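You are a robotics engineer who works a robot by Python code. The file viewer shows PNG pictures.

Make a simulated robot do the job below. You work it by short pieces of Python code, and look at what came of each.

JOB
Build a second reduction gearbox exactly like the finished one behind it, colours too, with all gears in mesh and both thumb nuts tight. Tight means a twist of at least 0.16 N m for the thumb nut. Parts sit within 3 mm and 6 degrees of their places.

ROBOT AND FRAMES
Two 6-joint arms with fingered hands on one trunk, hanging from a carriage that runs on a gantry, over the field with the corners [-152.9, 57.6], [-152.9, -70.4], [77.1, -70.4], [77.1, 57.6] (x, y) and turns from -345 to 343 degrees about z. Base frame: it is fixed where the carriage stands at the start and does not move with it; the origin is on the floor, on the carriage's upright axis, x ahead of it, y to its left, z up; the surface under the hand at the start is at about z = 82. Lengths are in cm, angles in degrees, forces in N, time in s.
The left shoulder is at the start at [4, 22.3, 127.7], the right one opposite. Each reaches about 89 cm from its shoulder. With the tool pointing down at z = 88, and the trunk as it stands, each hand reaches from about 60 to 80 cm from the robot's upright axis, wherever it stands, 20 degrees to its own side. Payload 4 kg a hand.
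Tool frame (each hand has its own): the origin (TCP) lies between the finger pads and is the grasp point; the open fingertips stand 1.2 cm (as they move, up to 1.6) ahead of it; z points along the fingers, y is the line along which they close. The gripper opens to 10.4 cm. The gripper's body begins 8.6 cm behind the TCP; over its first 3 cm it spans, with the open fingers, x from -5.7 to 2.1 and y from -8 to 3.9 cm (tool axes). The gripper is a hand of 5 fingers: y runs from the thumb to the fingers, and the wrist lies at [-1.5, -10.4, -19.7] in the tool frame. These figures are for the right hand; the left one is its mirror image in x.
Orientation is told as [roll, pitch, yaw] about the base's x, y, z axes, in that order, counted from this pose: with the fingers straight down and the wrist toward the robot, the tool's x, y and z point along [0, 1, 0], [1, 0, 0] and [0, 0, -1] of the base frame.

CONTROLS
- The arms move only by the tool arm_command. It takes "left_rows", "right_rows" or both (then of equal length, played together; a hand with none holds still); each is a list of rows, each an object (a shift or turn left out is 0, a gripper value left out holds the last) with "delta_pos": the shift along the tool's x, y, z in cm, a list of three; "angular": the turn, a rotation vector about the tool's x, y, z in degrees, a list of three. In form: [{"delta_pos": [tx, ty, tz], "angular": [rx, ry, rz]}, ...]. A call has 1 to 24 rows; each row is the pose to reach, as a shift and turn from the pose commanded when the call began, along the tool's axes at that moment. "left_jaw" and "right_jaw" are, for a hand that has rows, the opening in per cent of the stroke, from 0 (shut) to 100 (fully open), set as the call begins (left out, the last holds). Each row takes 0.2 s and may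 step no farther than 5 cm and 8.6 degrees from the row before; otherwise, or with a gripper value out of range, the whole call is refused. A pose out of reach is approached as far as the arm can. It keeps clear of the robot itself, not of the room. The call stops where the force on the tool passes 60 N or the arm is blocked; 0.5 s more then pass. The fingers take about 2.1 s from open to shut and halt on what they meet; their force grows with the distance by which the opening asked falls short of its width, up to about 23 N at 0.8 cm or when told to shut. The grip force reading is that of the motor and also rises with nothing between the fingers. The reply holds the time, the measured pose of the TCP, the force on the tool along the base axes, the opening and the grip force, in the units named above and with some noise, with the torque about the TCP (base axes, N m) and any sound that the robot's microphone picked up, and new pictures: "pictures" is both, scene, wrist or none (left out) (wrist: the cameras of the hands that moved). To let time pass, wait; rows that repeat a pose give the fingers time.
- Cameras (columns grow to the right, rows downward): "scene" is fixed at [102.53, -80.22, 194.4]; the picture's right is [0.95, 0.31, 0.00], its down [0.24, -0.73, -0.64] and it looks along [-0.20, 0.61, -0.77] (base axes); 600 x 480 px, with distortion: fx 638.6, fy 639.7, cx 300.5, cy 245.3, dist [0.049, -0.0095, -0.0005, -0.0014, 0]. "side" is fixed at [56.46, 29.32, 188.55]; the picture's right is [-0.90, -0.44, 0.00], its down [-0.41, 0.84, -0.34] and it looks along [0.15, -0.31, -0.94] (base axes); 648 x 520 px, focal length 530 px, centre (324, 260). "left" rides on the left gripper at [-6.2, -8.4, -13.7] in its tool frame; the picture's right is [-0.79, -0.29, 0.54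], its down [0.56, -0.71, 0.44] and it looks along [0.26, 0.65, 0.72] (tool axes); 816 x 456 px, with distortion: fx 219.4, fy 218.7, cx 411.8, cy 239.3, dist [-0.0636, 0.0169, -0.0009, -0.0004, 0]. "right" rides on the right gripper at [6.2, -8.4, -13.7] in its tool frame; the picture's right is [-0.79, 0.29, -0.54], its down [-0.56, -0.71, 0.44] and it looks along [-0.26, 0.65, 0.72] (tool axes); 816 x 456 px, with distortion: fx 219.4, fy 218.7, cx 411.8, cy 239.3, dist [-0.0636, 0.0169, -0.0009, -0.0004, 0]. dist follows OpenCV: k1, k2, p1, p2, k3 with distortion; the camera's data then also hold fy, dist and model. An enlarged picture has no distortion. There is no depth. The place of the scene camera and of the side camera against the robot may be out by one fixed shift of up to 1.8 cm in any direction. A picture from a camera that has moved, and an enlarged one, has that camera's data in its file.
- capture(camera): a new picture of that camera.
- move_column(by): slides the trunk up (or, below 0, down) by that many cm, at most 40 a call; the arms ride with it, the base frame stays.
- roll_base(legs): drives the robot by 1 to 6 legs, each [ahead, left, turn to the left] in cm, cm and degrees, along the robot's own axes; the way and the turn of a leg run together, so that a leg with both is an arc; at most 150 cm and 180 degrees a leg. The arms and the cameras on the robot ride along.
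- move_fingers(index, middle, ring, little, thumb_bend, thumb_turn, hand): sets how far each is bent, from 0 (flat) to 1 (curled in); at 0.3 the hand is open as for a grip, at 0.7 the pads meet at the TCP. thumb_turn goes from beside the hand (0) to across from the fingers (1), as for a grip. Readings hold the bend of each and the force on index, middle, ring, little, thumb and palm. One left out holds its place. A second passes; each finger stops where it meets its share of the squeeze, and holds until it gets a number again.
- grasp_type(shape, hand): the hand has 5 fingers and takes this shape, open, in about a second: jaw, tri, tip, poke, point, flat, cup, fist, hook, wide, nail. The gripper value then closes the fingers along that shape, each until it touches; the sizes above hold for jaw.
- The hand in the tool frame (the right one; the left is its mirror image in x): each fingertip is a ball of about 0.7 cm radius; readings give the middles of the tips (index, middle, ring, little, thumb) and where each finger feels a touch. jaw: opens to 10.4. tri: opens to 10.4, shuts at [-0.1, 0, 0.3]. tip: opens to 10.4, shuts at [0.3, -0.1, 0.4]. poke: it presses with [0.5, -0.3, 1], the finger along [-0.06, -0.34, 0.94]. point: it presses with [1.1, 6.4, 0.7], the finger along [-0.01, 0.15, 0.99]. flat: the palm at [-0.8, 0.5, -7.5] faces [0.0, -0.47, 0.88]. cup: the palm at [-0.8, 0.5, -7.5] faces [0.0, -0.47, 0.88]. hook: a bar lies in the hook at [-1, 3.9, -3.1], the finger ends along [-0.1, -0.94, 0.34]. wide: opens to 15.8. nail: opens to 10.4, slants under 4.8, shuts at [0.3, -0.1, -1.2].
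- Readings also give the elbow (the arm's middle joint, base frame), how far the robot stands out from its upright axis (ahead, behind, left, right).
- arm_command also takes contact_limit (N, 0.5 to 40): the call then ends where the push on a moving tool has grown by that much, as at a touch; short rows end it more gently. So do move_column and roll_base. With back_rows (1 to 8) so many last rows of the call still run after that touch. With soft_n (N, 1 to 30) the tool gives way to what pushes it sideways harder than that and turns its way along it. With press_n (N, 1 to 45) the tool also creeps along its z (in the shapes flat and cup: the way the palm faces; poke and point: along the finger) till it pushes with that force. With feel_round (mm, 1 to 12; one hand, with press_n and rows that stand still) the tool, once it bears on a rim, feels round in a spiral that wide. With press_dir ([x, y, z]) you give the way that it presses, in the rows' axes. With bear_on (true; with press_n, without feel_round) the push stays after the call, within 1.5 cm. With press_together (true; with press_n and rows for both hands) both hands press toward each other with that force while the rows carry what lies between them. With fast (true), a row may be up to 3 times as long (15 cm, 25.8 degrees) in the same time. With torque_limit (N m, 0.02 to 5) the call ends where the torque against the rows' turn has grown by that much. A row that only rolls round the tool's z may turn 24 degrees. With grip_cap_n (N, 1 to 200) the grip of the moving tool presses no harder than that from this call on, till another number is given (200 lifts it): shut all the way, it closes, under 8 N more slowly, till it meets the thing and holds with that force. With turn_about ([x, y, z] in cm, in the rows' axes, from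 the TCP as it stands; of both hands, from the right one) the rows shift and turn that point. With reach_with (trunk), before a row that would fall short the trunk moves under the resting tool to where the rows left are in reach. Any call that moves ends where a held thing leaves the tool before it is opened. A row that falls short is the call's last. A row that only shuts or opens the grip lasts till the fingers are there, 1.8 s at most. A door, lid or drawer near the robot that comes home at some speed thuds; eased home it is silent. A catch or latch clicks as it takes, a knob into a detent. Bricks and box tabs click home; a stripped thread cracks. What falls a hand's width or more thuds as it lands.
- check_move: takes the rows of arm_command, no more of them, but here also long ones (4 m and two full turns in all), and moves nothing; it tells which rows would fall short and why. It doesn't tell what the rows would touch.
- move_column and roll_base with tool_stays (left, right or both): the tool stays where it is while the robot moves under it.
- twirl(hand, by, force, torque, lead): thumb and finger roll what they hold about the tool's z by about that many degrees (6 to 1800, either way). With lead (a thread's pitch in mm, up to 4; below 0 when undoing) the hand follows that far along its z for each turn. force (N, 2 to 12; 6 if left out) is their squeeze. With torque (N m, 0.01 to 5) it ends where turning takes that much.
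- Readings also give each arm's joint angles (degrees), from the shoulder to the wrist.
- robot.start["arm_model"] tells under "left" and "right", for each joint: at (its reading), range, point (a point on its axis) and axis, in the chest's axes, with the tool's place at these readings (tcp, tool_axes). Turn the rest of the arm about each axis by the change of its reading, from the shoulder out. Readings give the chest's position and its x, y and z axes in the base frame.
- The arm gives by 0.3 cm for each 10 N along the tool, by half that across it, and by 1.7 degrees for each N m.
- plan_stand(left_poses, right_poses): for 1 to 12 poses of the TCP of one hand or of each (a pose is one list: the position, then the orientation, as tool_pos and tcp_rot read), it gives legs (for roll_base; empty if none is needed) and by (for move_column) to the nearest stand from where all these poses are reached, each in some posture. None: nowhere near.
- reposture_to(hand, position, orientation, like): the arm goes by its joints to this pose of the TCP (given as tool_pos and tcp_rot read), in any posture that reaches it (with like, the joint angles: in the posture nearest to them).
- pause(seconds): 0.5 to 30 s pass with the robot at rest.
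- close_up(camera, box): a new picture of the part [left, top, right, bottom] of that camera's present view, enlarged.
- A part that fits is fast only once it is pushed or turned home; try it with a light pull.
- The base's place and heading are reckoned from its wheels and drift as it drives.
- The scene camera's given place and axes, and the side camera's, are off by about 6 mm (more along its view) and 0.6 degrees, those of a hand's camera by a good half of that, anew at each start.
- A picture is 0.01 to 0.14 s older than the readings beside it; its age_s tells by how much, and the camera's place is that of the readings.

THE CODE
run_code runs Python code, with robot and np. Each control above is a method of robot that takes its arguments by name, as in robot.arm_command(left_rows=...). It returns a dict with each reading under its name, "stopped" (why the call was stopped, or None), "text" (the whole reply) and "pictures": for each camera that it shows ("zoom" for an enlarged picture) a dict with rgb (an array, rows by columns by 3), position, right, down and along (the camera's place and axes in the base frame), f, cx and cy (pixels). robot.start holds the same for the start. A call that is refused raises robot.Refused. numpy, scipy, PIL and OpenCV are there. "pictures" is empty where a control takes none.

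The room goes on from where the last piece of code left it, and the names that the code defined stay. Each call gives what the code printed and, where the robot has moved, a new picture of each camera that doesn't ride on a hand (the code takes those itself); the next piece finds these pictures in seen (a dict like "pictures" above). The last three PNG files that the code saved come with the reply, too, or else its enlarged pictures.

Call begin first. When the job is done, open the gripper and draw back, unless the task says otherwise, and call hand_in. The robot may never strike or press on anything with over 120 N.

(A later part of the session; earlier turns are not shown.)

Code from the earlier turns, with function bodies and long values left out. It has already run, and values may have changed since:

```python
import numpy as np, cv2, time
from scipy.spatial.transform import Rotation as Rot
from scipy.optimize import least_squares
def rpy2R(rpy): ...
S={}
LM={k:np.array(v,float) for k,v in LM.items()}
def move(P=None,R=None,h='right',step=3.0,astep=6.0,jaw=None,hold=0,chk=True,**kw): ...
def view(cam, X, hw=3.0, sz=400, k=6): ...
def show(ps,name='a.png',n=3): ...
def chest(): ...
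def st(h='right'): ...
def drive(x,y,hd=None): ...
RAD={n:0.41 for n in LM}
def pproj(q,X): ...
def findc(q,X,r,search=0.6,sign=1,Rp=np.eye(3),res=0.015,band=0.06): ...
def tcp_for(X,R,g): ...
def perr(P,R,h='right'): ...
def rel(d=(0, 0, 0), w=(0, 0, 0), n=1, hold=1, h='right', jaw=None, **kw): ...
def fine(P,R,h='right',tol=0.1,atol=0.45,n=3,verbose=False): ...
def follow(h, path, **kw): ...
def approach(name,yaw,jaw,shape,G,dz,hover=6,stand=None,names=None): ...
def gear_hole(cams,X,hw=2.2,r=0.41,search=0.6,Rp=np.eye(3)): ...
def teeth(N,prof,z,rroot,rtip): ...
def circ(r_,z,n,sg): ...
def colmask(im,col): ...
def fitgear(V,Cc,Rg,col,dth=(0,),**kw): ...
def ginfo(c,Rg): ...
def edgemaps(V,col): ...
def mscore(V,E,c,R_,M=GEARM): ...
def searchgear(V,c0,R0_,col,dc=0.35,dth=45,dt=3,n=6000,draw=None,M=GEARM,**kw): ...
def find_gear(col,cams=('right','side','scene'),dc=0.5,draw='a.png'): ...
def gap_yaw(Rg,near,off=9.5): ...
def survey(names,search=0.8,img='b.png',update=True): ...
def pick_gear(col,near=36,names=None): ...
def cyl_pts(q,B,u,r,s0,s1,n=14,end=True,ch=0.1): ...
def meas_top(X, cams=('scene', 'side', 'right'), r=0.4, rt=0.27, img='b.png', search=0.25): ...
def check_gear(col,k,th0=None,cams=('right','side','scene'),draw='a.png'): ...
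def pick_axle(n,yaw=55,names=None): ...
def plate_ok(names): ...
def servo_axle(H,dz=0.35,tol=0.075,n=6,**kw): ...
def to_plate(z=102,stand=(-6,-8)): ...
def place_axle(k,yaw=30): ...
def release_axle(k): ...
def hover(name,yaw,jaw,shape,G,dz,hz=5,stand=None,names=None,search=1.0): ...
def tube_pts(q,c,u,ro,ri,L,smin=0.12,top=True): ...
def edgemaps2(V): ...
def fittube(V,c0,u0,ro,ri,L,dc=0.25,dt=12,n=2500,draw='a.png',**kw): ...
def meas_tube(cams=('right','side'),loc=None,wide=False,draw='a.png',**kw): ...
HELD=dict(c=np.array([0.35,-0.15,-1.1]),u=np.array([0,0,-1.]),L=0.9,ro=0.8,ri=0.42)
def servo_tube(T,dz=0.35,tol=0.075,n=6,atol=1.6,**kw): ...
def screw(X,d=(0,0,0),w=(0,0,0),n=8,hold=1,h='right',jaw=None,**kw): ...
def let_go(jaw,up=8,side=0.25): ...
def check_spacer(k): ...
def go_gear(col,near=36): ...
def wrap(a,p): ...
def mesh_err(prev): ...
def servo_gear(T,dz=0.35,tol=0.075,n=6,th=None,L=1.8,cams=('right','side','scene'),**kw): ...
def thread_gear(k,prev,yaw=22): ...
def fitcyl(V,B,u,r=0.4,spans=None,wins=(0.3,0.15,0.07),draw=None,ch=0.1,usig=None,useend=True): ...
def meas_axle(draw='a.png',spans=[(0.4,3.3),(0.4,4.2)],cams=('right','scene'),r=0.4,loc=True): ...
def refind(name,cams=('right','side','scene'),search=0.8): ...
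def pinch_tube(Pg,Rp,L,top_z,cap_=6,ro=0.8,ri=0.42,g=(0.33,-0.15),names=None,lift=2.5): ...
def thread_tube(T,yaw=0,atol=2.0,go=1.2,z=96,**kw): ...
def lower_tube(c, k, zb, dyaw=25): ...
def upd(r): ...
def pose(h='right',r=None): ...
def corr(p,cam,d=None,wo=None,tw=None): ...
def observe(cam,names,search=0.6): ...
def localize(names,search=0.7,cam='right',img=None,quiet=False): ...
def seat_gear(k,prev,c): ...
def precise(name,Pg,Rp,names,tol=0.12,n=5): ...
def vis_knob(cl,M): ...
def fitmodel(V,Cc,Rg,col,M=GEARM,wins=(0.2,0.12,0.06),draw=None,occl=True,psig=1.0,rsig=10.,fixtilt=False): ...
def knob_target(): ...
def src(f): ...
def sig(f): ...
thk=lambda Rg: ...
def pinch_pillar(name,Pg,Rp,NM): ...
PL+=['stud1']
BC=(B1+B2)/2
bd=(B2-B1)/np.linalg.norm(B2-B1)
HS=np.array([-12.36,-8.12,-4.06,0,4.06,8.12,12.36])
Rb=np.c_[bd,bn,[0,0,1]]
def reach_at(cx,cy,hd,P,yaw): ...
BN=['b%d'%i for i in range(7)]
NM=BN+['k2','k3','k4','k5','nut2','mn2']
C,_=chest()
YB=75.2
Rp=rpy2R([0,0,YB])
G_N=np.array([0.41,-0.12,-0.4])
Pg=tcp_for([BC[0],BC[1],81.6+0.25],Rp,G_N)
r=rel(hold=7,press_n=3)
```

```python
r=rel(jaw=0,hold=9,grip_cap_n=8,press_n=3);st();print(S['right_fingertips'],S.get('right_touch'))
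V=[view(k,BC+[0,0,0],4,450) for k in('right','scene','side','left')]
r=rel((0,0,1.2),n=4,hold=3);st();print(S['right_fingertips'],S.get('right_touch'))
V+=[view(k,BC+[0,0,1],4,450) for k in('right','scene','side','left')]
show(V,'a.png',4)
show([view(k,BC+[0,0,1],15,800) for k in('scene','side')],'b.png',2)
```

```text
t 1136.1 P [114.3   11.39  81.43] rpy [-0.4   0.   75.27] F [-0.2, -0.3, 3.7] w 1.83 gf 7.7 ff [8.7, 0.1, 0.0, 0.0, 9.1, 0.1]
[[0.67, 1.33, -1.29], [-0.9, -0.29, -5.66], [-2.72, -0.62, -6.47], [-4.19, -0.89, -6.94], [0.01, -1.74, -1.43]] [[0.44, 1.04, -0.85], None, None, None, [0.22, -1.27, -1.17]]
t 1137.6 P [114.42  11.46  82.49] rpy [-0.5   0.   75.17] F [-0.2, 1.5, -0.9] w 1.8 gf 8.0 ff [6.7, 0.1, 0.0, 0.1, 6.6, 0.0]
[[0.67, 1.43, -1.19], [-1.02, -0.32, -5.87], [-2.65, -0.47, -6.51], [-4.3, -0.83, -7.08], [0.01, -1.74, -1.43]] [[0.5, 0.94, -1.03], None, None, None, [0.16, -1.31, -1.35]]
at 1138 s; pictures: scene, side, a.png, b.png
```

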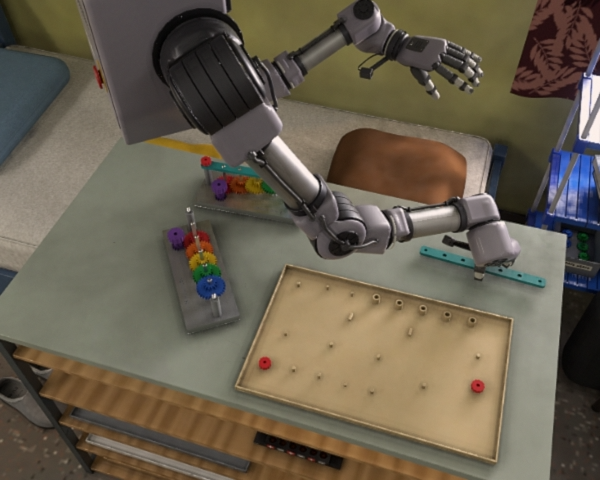

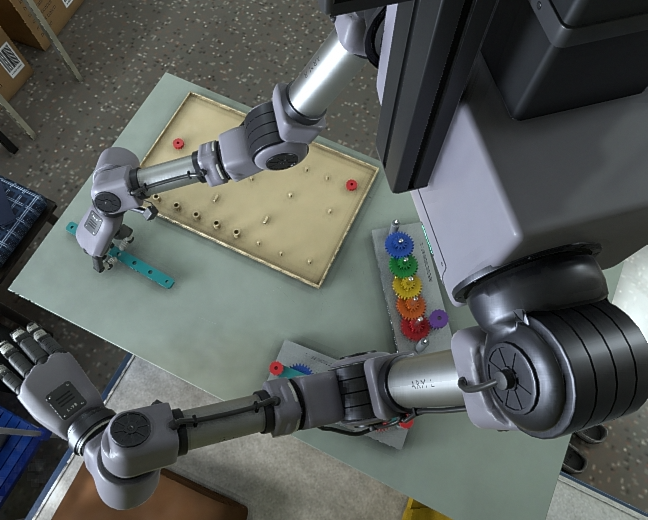

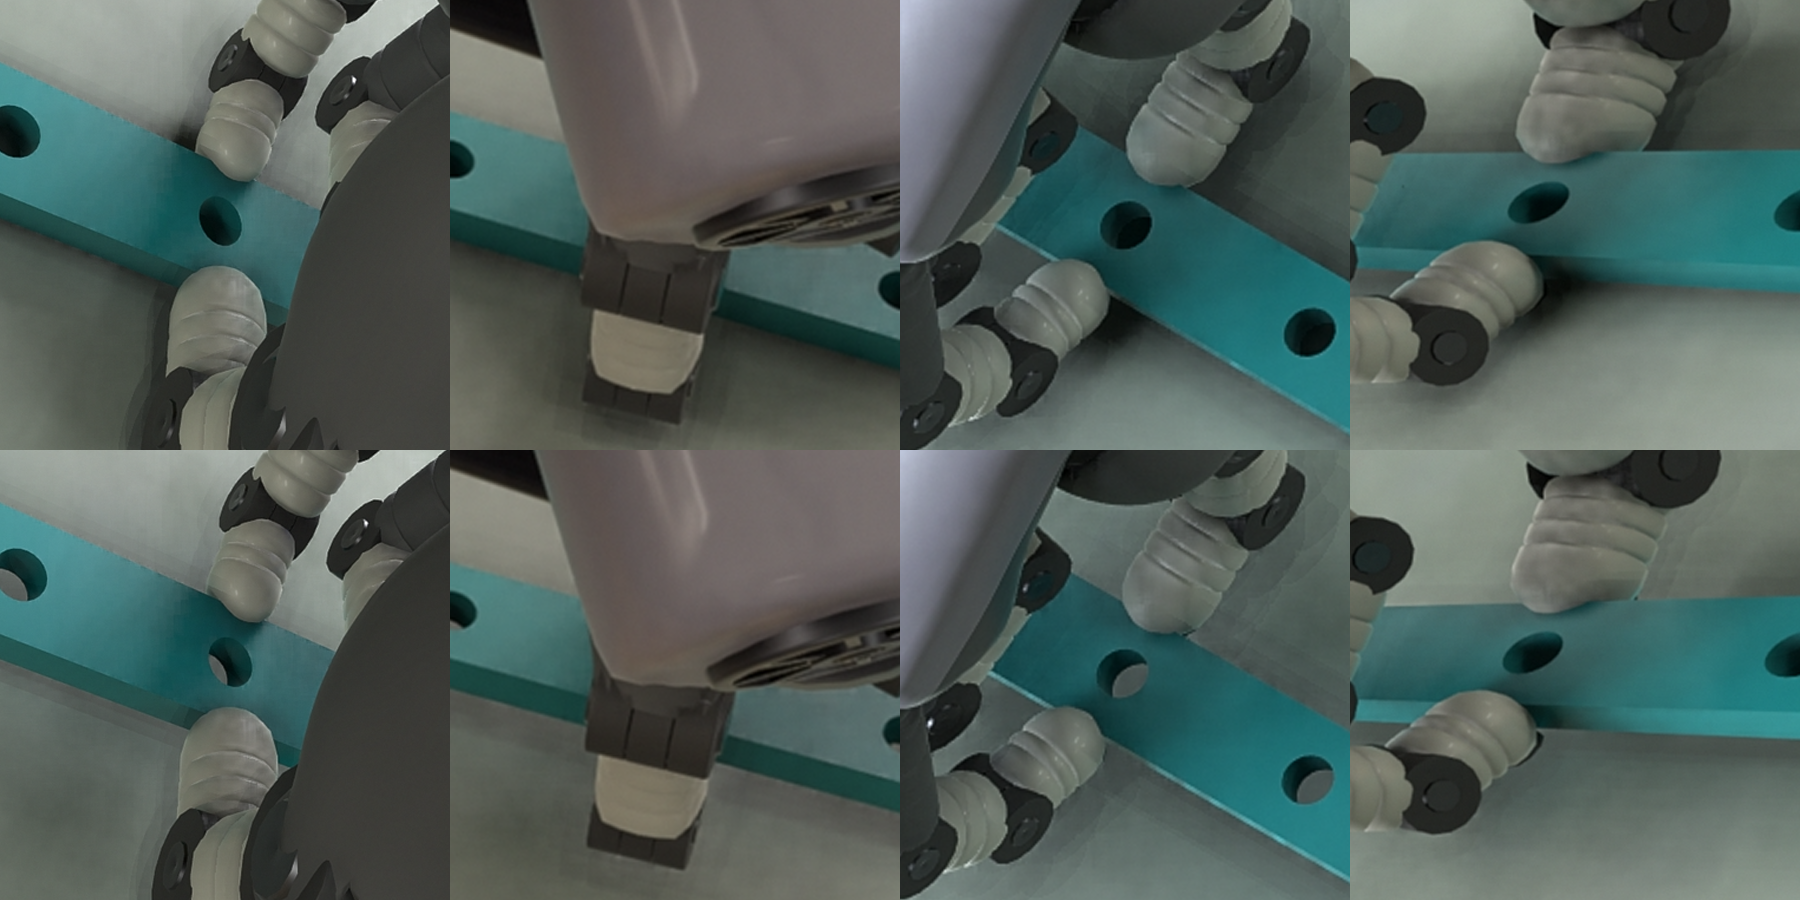

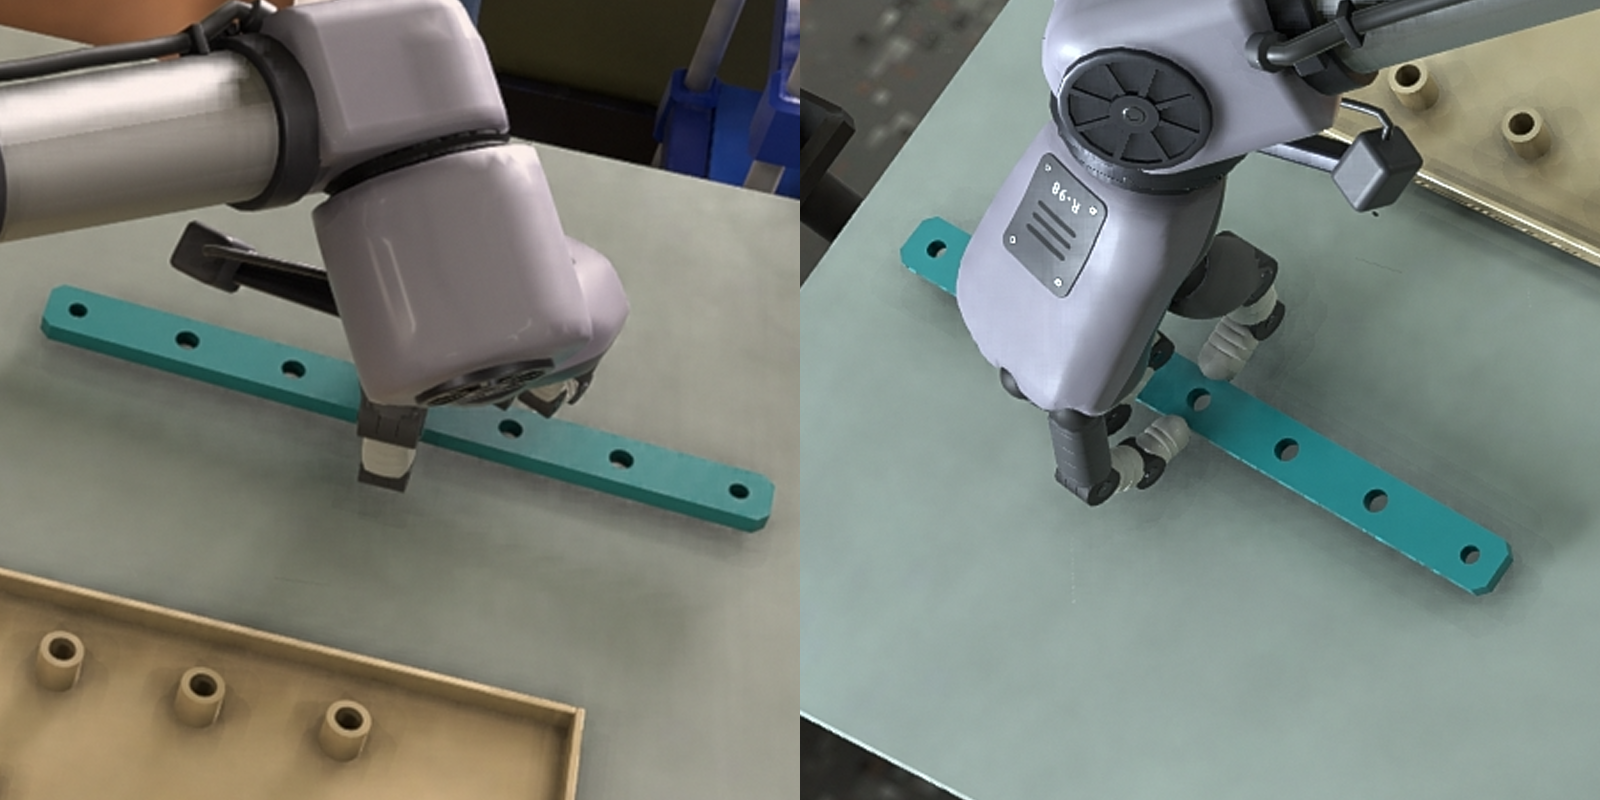

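```python
def mk_bridge():
    X=[];N=[]
    for s,r_ in zip(HS,[.36,.45,.45,.45,.45,.45,.36]):
        for a in np.linspace(0,2*np.pi,24,endpoint=False): X.append([s+r_*np.cos(a),r_*np.sin(a),0]);N.append([-np.cos(a),-np.sin(a),0])
    for s in np.arange(-12.8,12.81,0.4):
        for g in(-1,1): X.append([s,1.1*g,0]);N.append([0,g,0])
    for y in np.linspace(-0.55,0.55,5):
        for g in(-1,1): X.append([13.56*g,y,0]);N.append([g,0,0])
    return np.array(X,float),np.array(N,float)
BRM=mk_bridge()
def binfo(c,R_):
    d=R_[:,0];return 'c %s dir %.2f pitch %.2f roll %.2f'%(c.round(2),np.degrees(np.arctan2(d[1],d[0])),np.degrees(np.arcsin(d[2])),np.degrees(np.arcsin(R_[2,1])))
def fit_bridge(c0,R0_,cams=('side','scene','right'),search=0.7,draw='a.png',verbose=False):
    V=[];obs=[]
    for cam in cams:
        for s,idx in((-9.5,(0,1)),(0,(2,3,4)),(9.5,(5,6))):
            X=c0+s*R0_[:,0]
            try: q=view(cam,X,5.6 if s==0 else 4.6,600)
            except Exception as e: continue
            V.append(q);mkk=colmask(q['rgb'],'teal')
            for i in idx:
                Xh=c0+HS[i]*R0_[:,0];f=findc(q,Xh,0.36 if i in(0,6) else 0.45,search,Rp=R0_)
                ring=pproj(q,f['P']+0.7*np.array([np.cos(a)*R0_[:,0]+np.sin(a)*R0_[:,1] for a in np.linspace(0,6.28,16)])).round().astype(int).clip(0,599)
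                if (f['score']>0.5 and f['inl']>0.55) and mkk[ring[:,1],ring[:,0]].mean()>0.6: obs.append((q,i,f['uv'],cam))
    def mk(x): return c0+x[:3],Rot.from_rotvec(x[3:],degrees=True).as_matrix()@R0_
    def res(x):
        c,R_=mk(x);return np.concatenate([(pproj(q,c+HS[i]*R_[:,0])-uv)/q['f']*((c-q['position'])@q['along'])/0.02 for q,i,uv,_ in obs]+[x[:3]/0.5,x[3:]/3])
    x=least_squares(res,least_squares(res,np.zeros(6),loss='soft_l1').x,loss='cauchy',f_scale=2).x;c,R_=mk(x)
    if verbose: print('holes',[(k[:2],i) for _,i,_,k in obs],binfo(c,R_))
    c,R_,inl,nin=fitmodel(V,c,R_,'teal',M=BRM,wins=(0.12,0.08,0.05),draw=None)
    if draw:
        ims=[]
        for q in V:
            im=q['rgb'].copy()
            for a in pproj(q,BRM[0]@R_.T+c):
                if abs(a).max()<2000: cv2.circle(im,(int(a[0]*16),int(a[1]*16)),24,(255,0,255),-1,cv2.LINE_AA,4)
            ims.append(cv2.resize(im,(450,450),interpolation=cv2.INTER_AREA))
        show(ims,draw,3)
    return c,R_,inl,nin
def meas_bridge(loc=None,**kw):
    if loc: localize(loc,quiet=True,search=0.4)
    P,R=pose();c,R_,inl,nin=fit_bridge(P+R@HELD['c'],R@HELD['R'],**kw)
    HELD.update(c=R.T@(c-P),R=R.T@R_);print(binfo(c,R_),'inl %.2f n %d'%(inl,nin),'tool',HELD['c'],HELD['R'][:,0]*57.3);return c,R_
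P,R=pose();HELD.clear();HELD.update(c=R.T@(BC+[0,0,1.05]-P),R=R.T@Rb,col='teal')
c,R_=meas_bridge(verbose=True,cams=('side','scene'))
upd(robot.pause(seconds=8));st()
c,R_=meas_bridge(verbose=True,cams=('side','scene'))
c,R_=meas_bridge(verbose=True)
```

```text
holes [('si', 0), ('si', 1), ('si', 2), ('si', 3), ('si', 6), ('sc', 0), ('sc', 1), ('sc', 2), ('sc', 5), ('sc', 6)] c [113.88  11.3   83.51] dir -3.50 pitch 0.81 roll -0.01
c [113.88  11.3   83.5 ] dir -3.50 pitch 0.81 roll -1.11 inl 1.00 n 440 tool [ 0.48 -0.29 -1.01] [-56.18  11.25  -0.32]
t 1145.6 P [114.43  11.47  82.49] rpy [-0.5   0.   75.17] F [0.1, -0.8, -0.5] w 1.74 gf 8.2 ff [6.5, 0.1, 0.0, 0.0, 6.5, 0.1]
holes [('si', 0), ('si', 1), ('si', 2), ('si', 6), ('sc', 0), ('sc', 1), ('sc', 2), ('sc', 5), ('sc', 6)] c [113.84  11.31  83.46] dir -5.20 pitch 1.05 roll -1.08
c [113.84  11.31  83.46] dir -5.19 pitch 1.05 roll 0.27 inl 1.00 n 469 tool [ 0.52 -0.3  -0.97] [-56.49   9.59  -0.55]
holes [('si', 0), ('si', 1), ('si', 2), ('si', 3), ('si', 6), ('sc', 0), ('sc', 1), ('sc', 2), ('sc', 5), ('sc', 6), ('ri', 0), ('ri', 1), ('ri', 2), ('ri', 3), ('ri', 6)] c [113.84  11.31  83.48] dir -5.22 pitch 1.08 roll 0.27
c [113.85  11.31  83.46] dir -5.21 pitch 1.05 roll 0.39 inl 0.97 n 563 tool [ 0.52 -0.3  -0.97] [-56.49   9.57  -0.56]
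at 1146 s; pictures: scene, side, a.png
```

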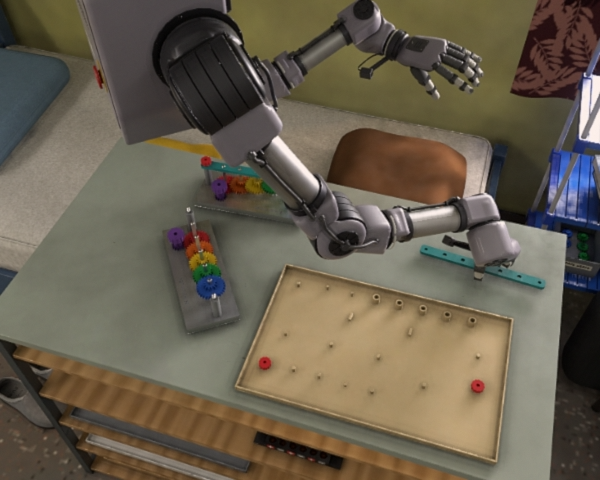

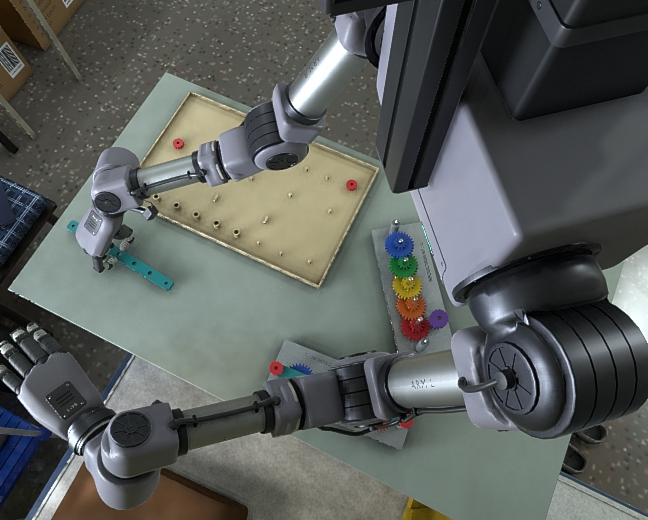

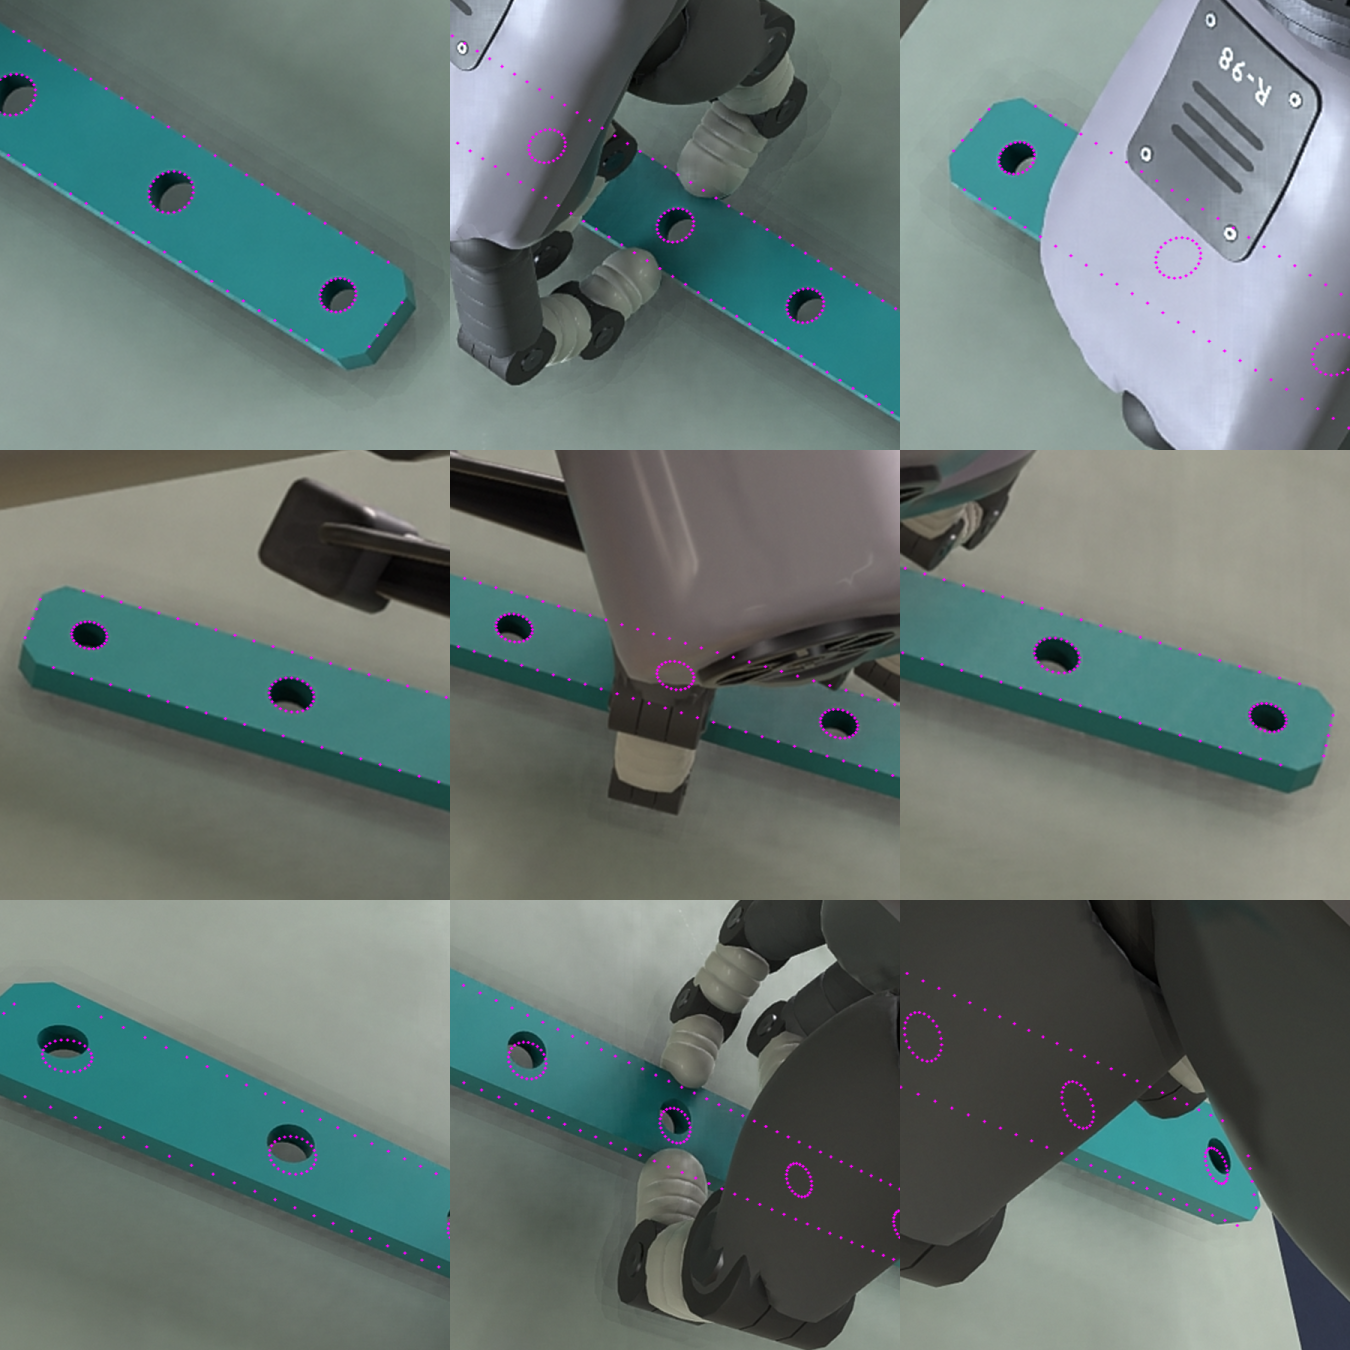

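```python
for i in range(3):
    upd(robot.pause(seconds=7));st();print(S['right_fingertips'][0],S['right_fingertips'][4],S['right_touch'])
    c,R_=meas_bridge(cams=('side','scene'),draw=None)
show([view(k,BC+[0,0,1],3,600) for k in('right','side','left')],'a.png',3)
```

```text
t 1152.6 P [114.43  11.47  82.49] rpy [-0.5   0.   75.17] F [-0.5, 0.3, -1.1] w 1.74 gf 8.4 ff [7.3, 0.0, 0.0, 0.0, 7.4, 0.0]
[0.67, 1.43, -1.19] [0.09, -1.86, -1.31] [[0.49, 0.9, -1.11], None, None, None, [0.22, -1.21, -1.23]]
c [113.86  11.34  83.48] dir -4.57 pitch 0.79 roll -1.26 inl 1.00 n 434 tool [ 0.5  -0.28 -1.  ] [-56.38  10.2   -0.3 ]
t 1159.6 P [114.43  11.47  82.49] rpy [-0.5   0.   75.17] F [-0.7, 0.3, -0.2] w 1.74 gf 7.5 ff [7.1, 0.1, 0.0, 0.1, 7.0, 0.1]
[0.67, 1.43, -1.19] [-0.04, -1.79, -1.28] [[0.53, 0.86, -0.97], None, None, None, [0.14, -1.16, -1.35]]
c [113.89  11.33  83.48] dir -3.46 pitch 0.80 roll -1.39 inl 1.00 n 428 tool [ 0.48 -0.28 -0.99] [-56.18  11.29  -0.31]
t 1166.6 P [114.43  11.47  82.49] rpy [-0.5   0.   75.17] F [-0.7, 0.0, -0.5] w 1.74 gf 8.5 ff [7.4, 0.1, 0.1, 0.0, 7.4, 0.0]
[0.67, 1.43, -1.19] [0.07, -1.79, -1.27] [[0.54, 0.95, -1.05], None, None, None, [0.22, -1.33, -1.31]]
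c [113.85  11.33  83.49] dir -4.89 pitch 1.09 roll -0.97 inl 1.00 n 443 tool [ 0.51 -0.29 -1.01] [-56.44   9.88  -0.6 ]
at 1167 s; pictures: scene, side, a.png
```

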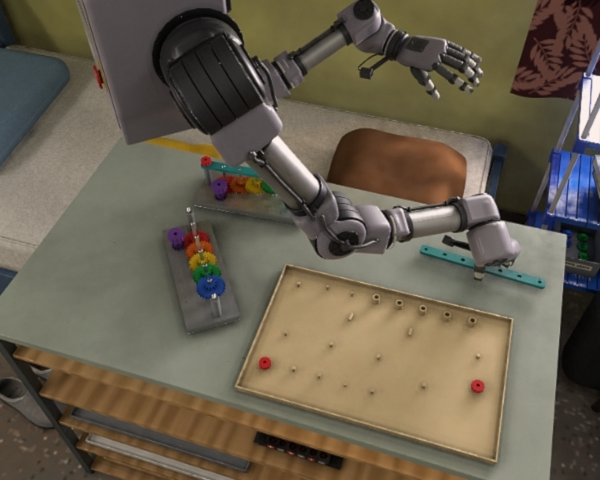

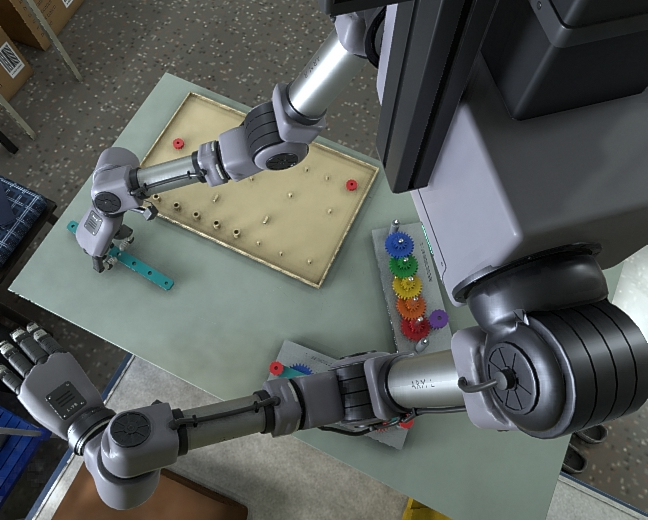

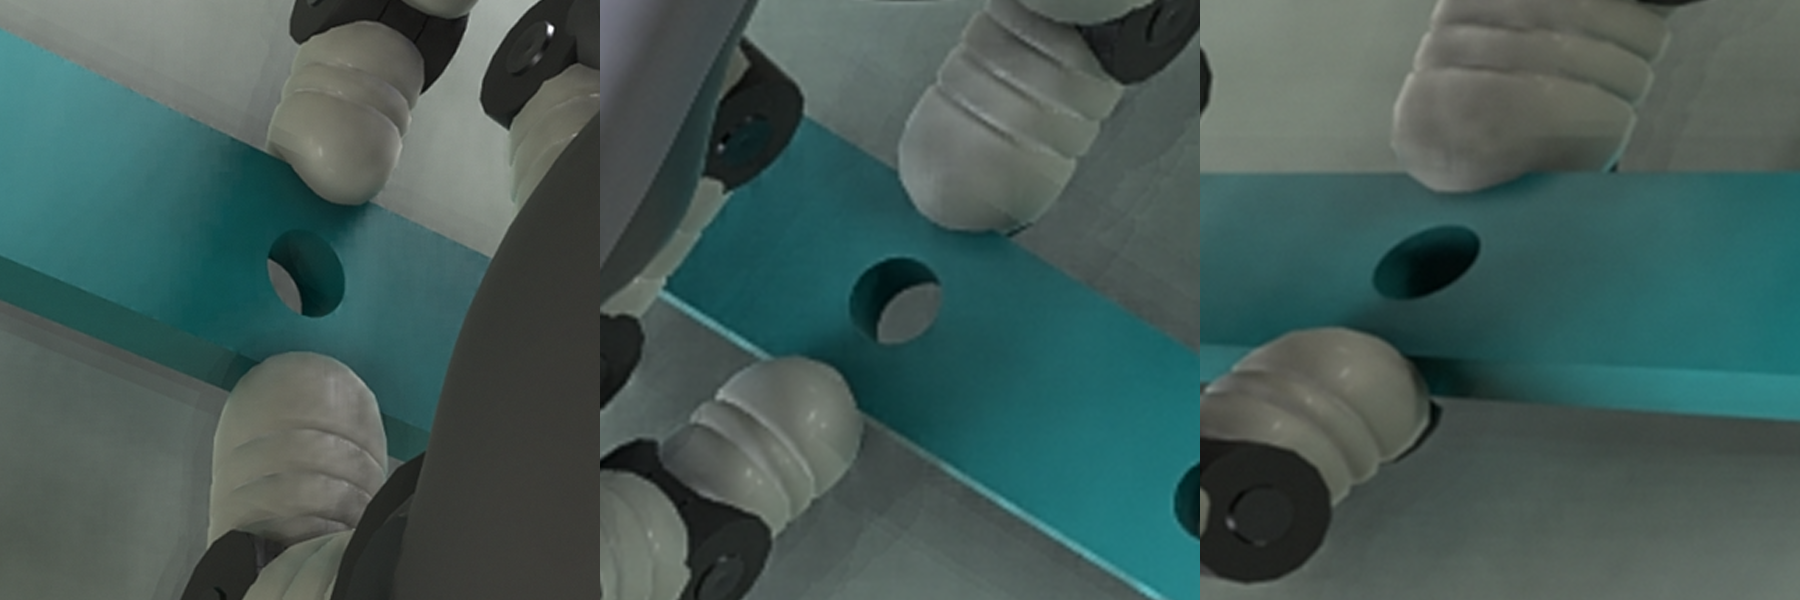

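```python
print([k for k in S if k.startswith('right')])
def endoff():
    X=c+HS[0]*R_[:,0];q=view('side',X,1.8,300);f=findc(q,X,0.36,0.6);return (R_.T@(f['P']-X))[1]
for i in range(16):
    upd(robot.pause(seconds=0.5));print(S['time'],S['right_fingertips'][4],S['right_fingertips'][0],S['right_width'],S['right_grasp_force'],S.get('right_fingers'),S.get('right_finger bends'),'%.2f'%endoff())
```

```text
['right_tool_pos', 'right_tcp_rot', 'right_force', 'right_ft_torque', 'right_width', 'right_grasp_force', 'right_shape', 'right_bend', 'right_finger forces', 'right_fingertips', 'right_joint angles', 'right_elbow', "right joints allow a turn about the tool's z of", 'right hand out of reach, approached as far as the arm can', 'right_mean force', 'right_touch']
1167.1 [0.07, -1.79, -1.27] [0.67, 1.43, -1.19] 1.74 7.6 None None 0.01
1167.6 [0.07, -1.79, -1.27] [0.67, 1.43, -1.19] 1.74 8.0 None None 0.01
1168.1 [0.07, -1.79, -1.27] [0.67, 1.43, -1.19] 1.74 7.8 None None 0.01
1168.7 [0.07, -1.79, -1.27] [0.67, 1.43, -1.19] 1.74 8.2 None None 0.01
1169.2 [0.07, -1.79, -1.27] [0.67, 1.43, -1.19] 1.74 7.7 None None 0.01
1169.7 [0.07, -1.79, -1.27] [0.67, 1.43, -1.19] 1.74 7.9 None None 0.01
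1170.2 [0.07, -1.79, -1.27] [0.67, 1.43, -1.19] 1.74 7.5 None None 0.01
1170.7 [0.07, -1.79, -1.27] [0.67, 1.43, -1.19] 1.74 7.9 None None 0.01
1171.2 [0.04, -1.75, -1.22] [0.67, 1.43, -1.19] 1.71 8.1 None None -0.27
1171.7 [0.04, -1.75, -1.22] [0.67, 1.43, -1.19] 1.7 7.7 None None -0.52
1172.2 [0.04, -1.75, -1.22] [0.67, 1.43, -1.19] 1.7 8.0 None None -0.52
1172.7 [0.04, -1.75, -1.22] [0.64, 1.32, -1.22] 1.65 7.3 None None -0.22
1173.2 [0.04, -1.75, -1.22] [0.64, 1.32, -1.22] 1.65 7.6 None None -0.22
1173.8 [0.04, -1.75, -1.22] [0.64, 1.32, -1.22] 1.65 8.3 None None -0.22
1174.3 [0.04, -1.75, -1.22] [0.64, 1.32, -1.22] 1.65 8.2 None None -0.22
1174.8 [0.04, -1.75, -1.22] [0.64, 1.32, -1.22] 1.65 7.9 None None -0.22
at 1175 s; pictures: scene, side, 5219_zoom.png, 5222_zoom.png, 5225_zoom.png
```

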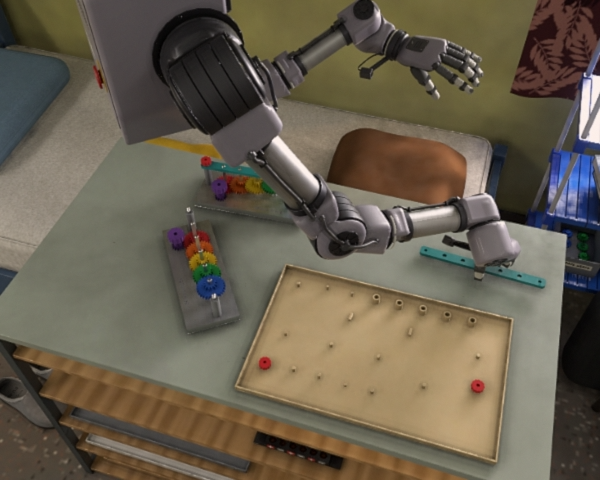

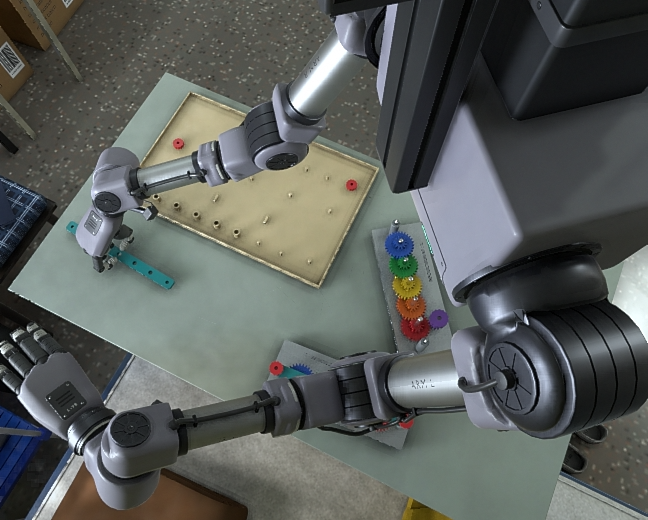

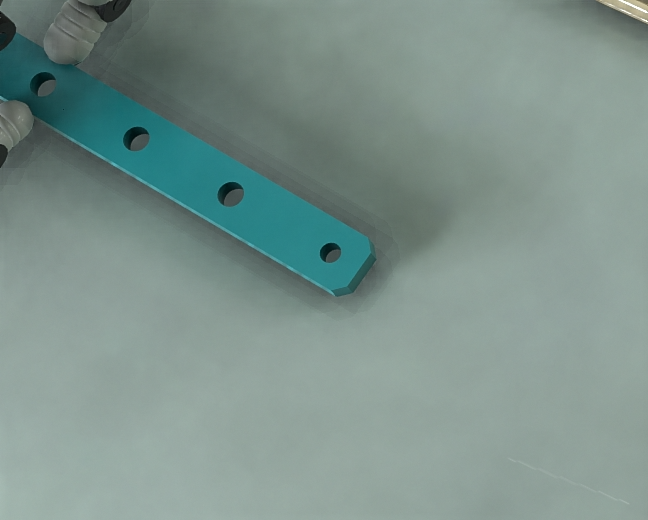

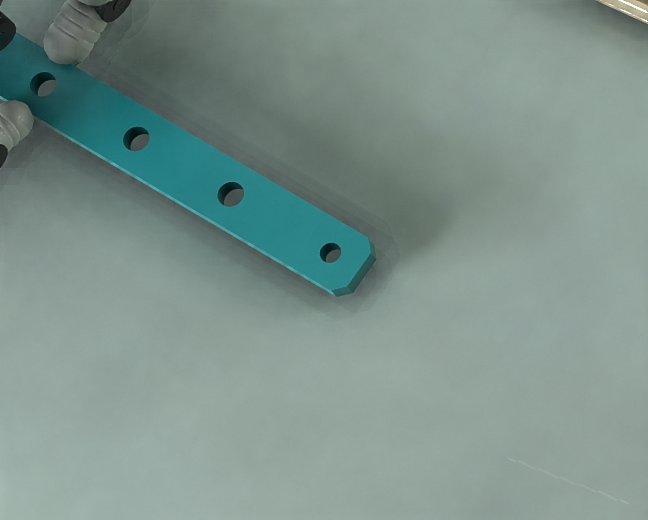

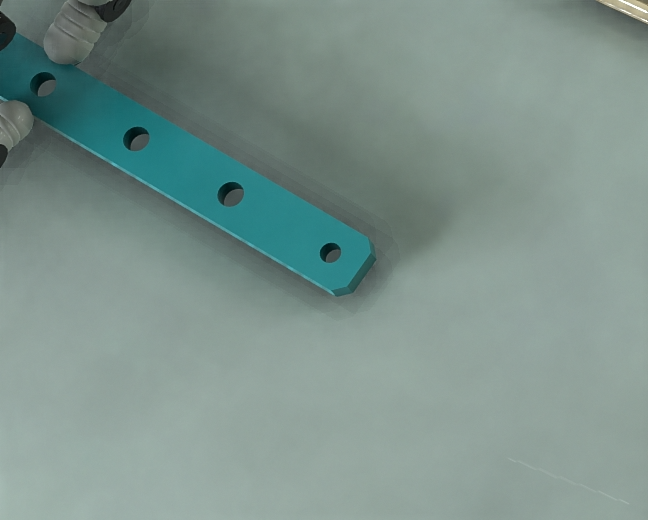

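```python
r=rel((0,0,4),n=6,hold=1);st()
c,R_=meas_bridge(cams=('side','scene'),draw=None)
P,R=pose();move([P[0],P[1],99],R,step=1.5);st()
move([P[0],P[1]-8,100],[0,0,45],step=1.5,astep=3,hold=2);st()
c,R_=meas_bridge(cams=('side','scene'),draw=None,search=1.0,verbose=True)
assert S['right_width']>1.4
drive(-4,-10);st()
localize(PL)
c,R_=meas_bridge(search=1.0,verbose=True)
```

```text
t 1176.4 P [114.18  11.33  86.39] rpy [-0.5   0.1  75.17] F [0.7, 0.6, -1.0] w 1.65 gf 8.2 ff [6.7, 0.1, 0.1, 0.1, 6.7, 0.0]
c [113.78  11.23  87.44] dir -3.99 pitch 1.32 roll -0.19 inl 0.99 n 451 tool [ 0.35 -0.2  -1.05] [-56.27  10.77  -0.85]
t 1178.6 P [114.36  11.46  99.17] rpy [-0.5   0.   75.17] F [-0.3, -0.3, 0.0] w 1.67 gf 8.1 ff [7.6, 0.0, 0.1, 0.0, 7.6, 0.1]
t 1181.5 P [114.04   3.21  99.76] rpy [ 0.2  -0.1  45.17] F [-1.2, -0.5, -0.2] w 1.66 gf 8.1 ff [7.2, 0.0, 0.0, 0.0, 7.2, 0.0]
holes [('si', 0), ('si', 1), ('si', 2), ('sc', 0)] c [113.79   3.32 100.93] dir -32.66 pitch 0.19 roll 0.13
c [113.81   3.32 101.01] dir -32.61 pitch 0.36 roll -0.92 inl 1.00 n 239 tool [ 0.25 -0.09 -1.25] [-56.    12.13  -0.53]
t 1185.1 P [ 55.37  -0.78 100.04] rpy [ 0.2   0.   45.17] F [-0.4, 0.1, -1.0] w 1.66 gf 8.3 ff [7.1, 0.0, 0.0, 0.1, 7.2, 0.0]
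loc shift [-0.13 -0.18 -0.03 -0.07 -0.03  0.03] good ['mk', 'mn1', 'mn2', 'mt1', 'mt3', 'mt5', 'stud2', 'ax1', 'ax2', 'nk'] bad []
holes [('si', 6), ('sc', 4), ('sc', 5), ('sc', 6), ('ri', 0), ('ri', 1), ('ri', 2), ('ri', 6)] c [ 54.72  -0.63 101.02] dir -33.89 pitch 0.62 roll -1.05
c [ 54.72  -0.63 101.02] dir -33.88 pitch 0.60 roll -1.14 inl 0.99 n 693 tool [ 0.6  -0.13 -1.01] [-56.24  10.95  -0.8 ]
at 1185 s; pictures: scene, side, a.png
```

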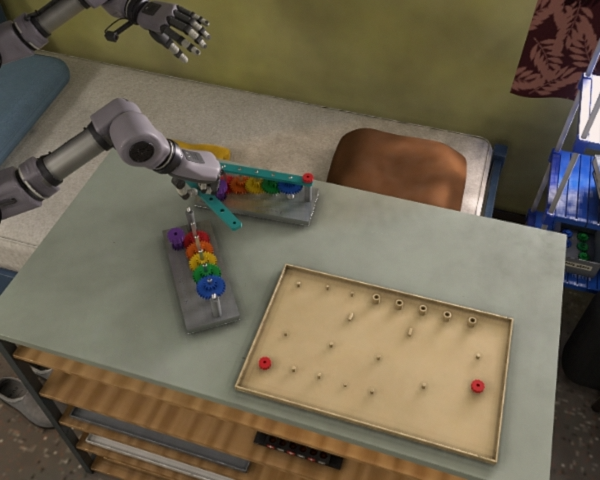

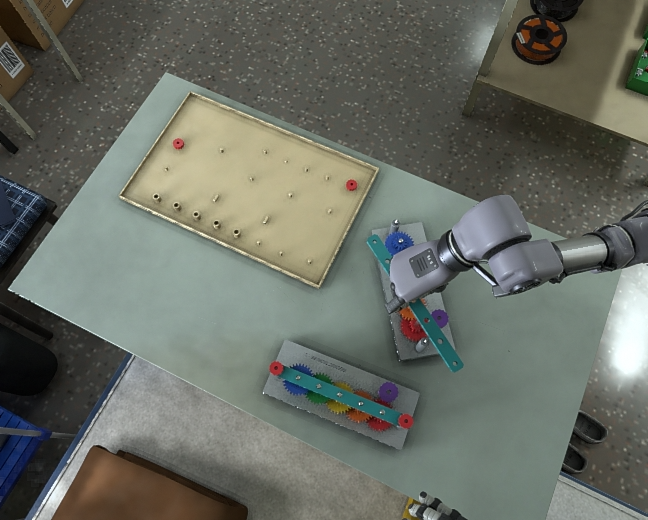

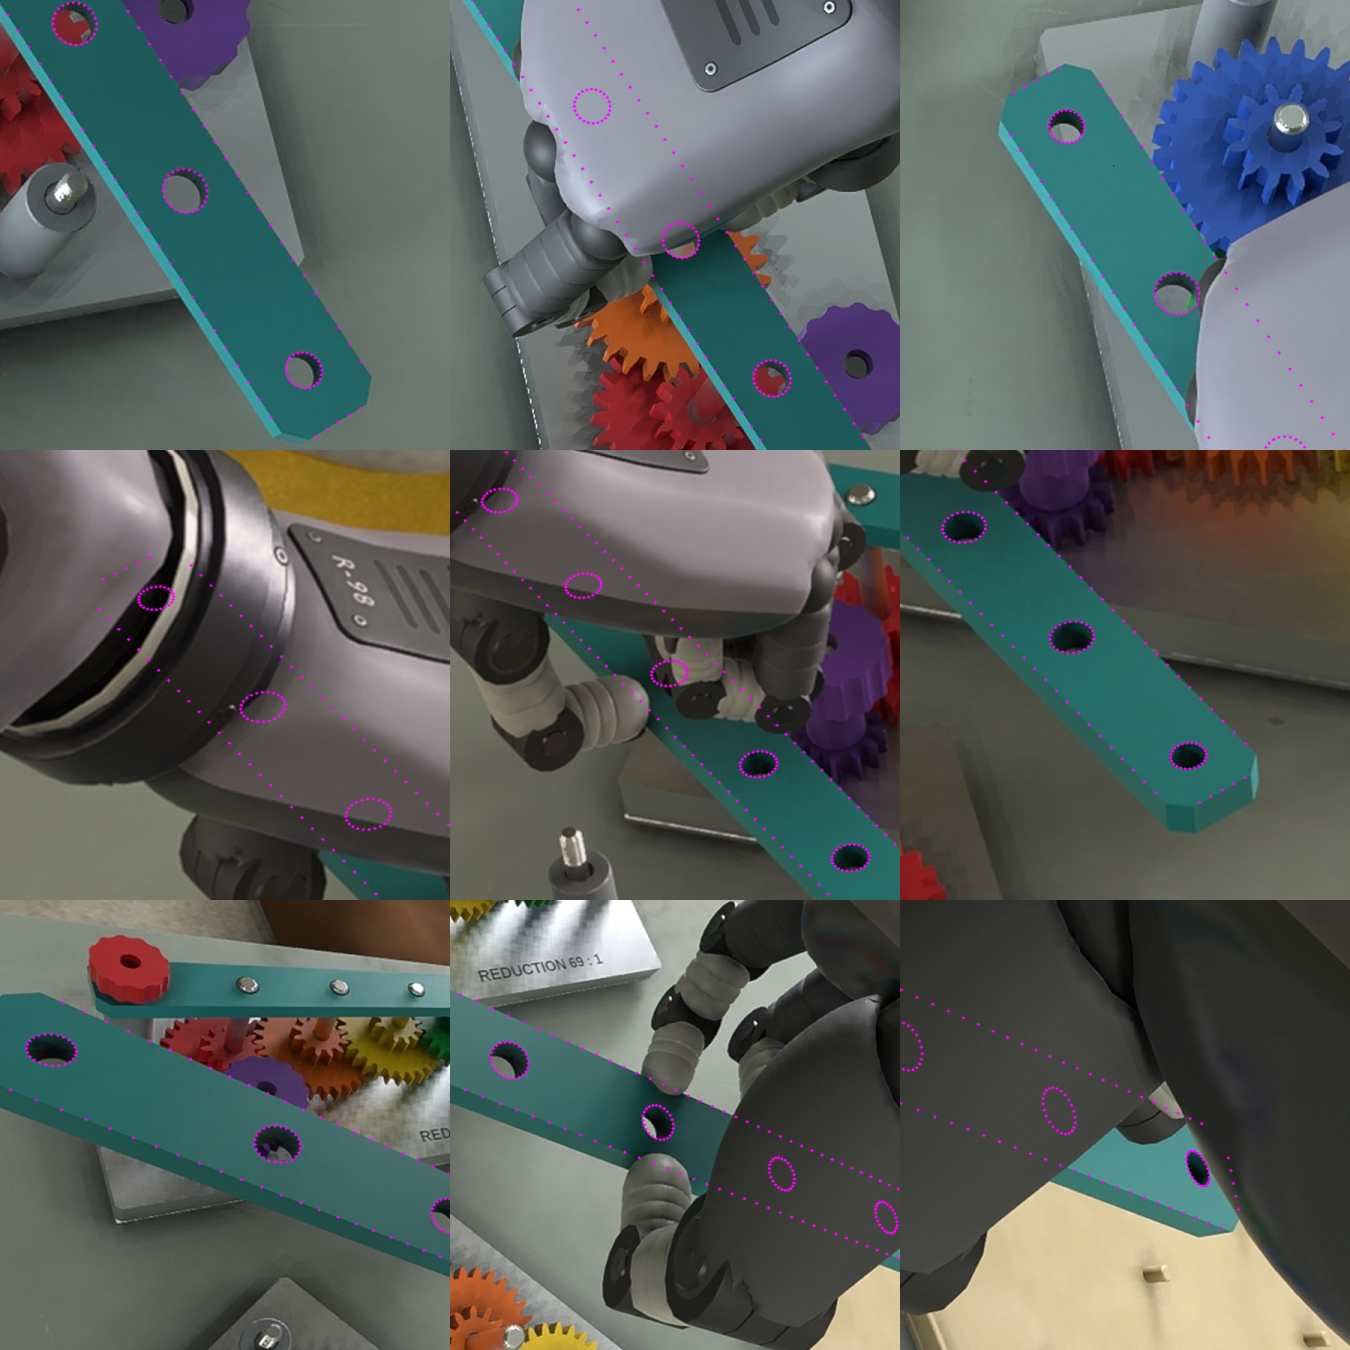

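```python
for n_ in('stud1','stud2','ax1','ax2'):
    if n_ in PL: PL.remove(n_)
PL[:]=PL+[n for n in ['nut1','mt2','mt4'] if n not in PL and n in RAD];print(PL)
SC=(LM['stud1']+LM['stud2'])/2;sd=(LM['stud2']-LM['stud1'])*[1,1,0];sd/=np.linalg.norm(sd);Rs=np.c_[sd,[-sd[1],sd[0],0],[0,0,1]]
def berr(c,R_):
    E=[Rs.T@(c+s*R_[:,0]-0.8*R_[:,2]-LM[n]) for s,n in((-12.36,'stud1'),(12.36,'stud2'))]
    print('   ends (along,across,gap):',E[0].round(2),E[1].round(2));return np.array(E)
def bstep(c,R_,gap,gain=1.0,pitch=0,dead=0.3):
    Rt_=Rs@Rot.from_rotvec([0,-pitch,0],degrees=True).as_matrix()
    w=Rot.from_matrix(Rt_@R_.T).as_rotvec(degrees=True);wl=Rs.T@w
    if abs(wl[0])<2: wl[0]=0
    if abs(wl[1])<dead: wl[1]=0
    if abs(wl[2])<dead*0.7: wl[2]=0
    w=Rs@wl*gain;B=c-0.8*R_[:,2];P,R=pose();e=SC+[0,0,gap]-B
    e=e-(Rot.from_rotvec(w,degrees=True).apply(B-P)-(B-P))
    if abs(e[2])<0.1: e[2]=0
    if np.hypot(*e[:2])<0.15: e[:2]*=0.7
    return rel(e,w,n=max(1,int(np.linalg.norm(e)/0.8),int(np.linalg.norm(w)/2)),hold=1)
bstep(c,R_,5);c,R_=meas_bridge(loc=PL,draw=None);berr(c,R_)
bstep(c,R_,2);c,R_=meas_bridge(loc=PL,verbose=True);berr(c,R_);st()
```

```text
['mk', 'mn1', 'mn2', 'mt1', 'mt3', 'mt5', 'nk', 'nut1', 'mt2', 'mt4']
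c [56.49 -8.14 96.59] dir -54.12 pitch -0.16 roll -0.63 inl 0.98 n 615 tool [ 0.48 -0.2  -1.05] [-56.23  11.01  -0.75]
   ends (along,across,gap): [ 0.07 -0.03  4.99] [ 0.06 -0.07  4.91]
holes [('si', 0), ('si', 1), ('si', 2), ('si', 6), ('sc', 0), ('sc', 5), ('sc', 6), ('ri', 0), ('ri', 1), ('ri', 2), ('ri', 6)] c [56.48 -8.03 93.6 ] dir -54.06 pitch -0.04 roll -0.49
c [56.48 -8.03 93.6 ] dir -54.04 pitch -0.09 roll -0.75 inl 0.98 n 620 tool [ 0.64 -0.27 -0.93] [-56.25  10.89  -0.75]
   ends (along,across,gap): [-0.02  0.    1.99] [-0.03  0.    1.94]
t 1188.8 P [57.   -8.48 92.66] rpy [ 0.86 -0.09 25.  ] F [1.1, -0.2, -0.3] w 1.66 gf 8.5 ff [7.2, 0.0, 0.1, 0.0, 7.2, 0.0]
at 1189 s; pictures: scene, side, a.png
```

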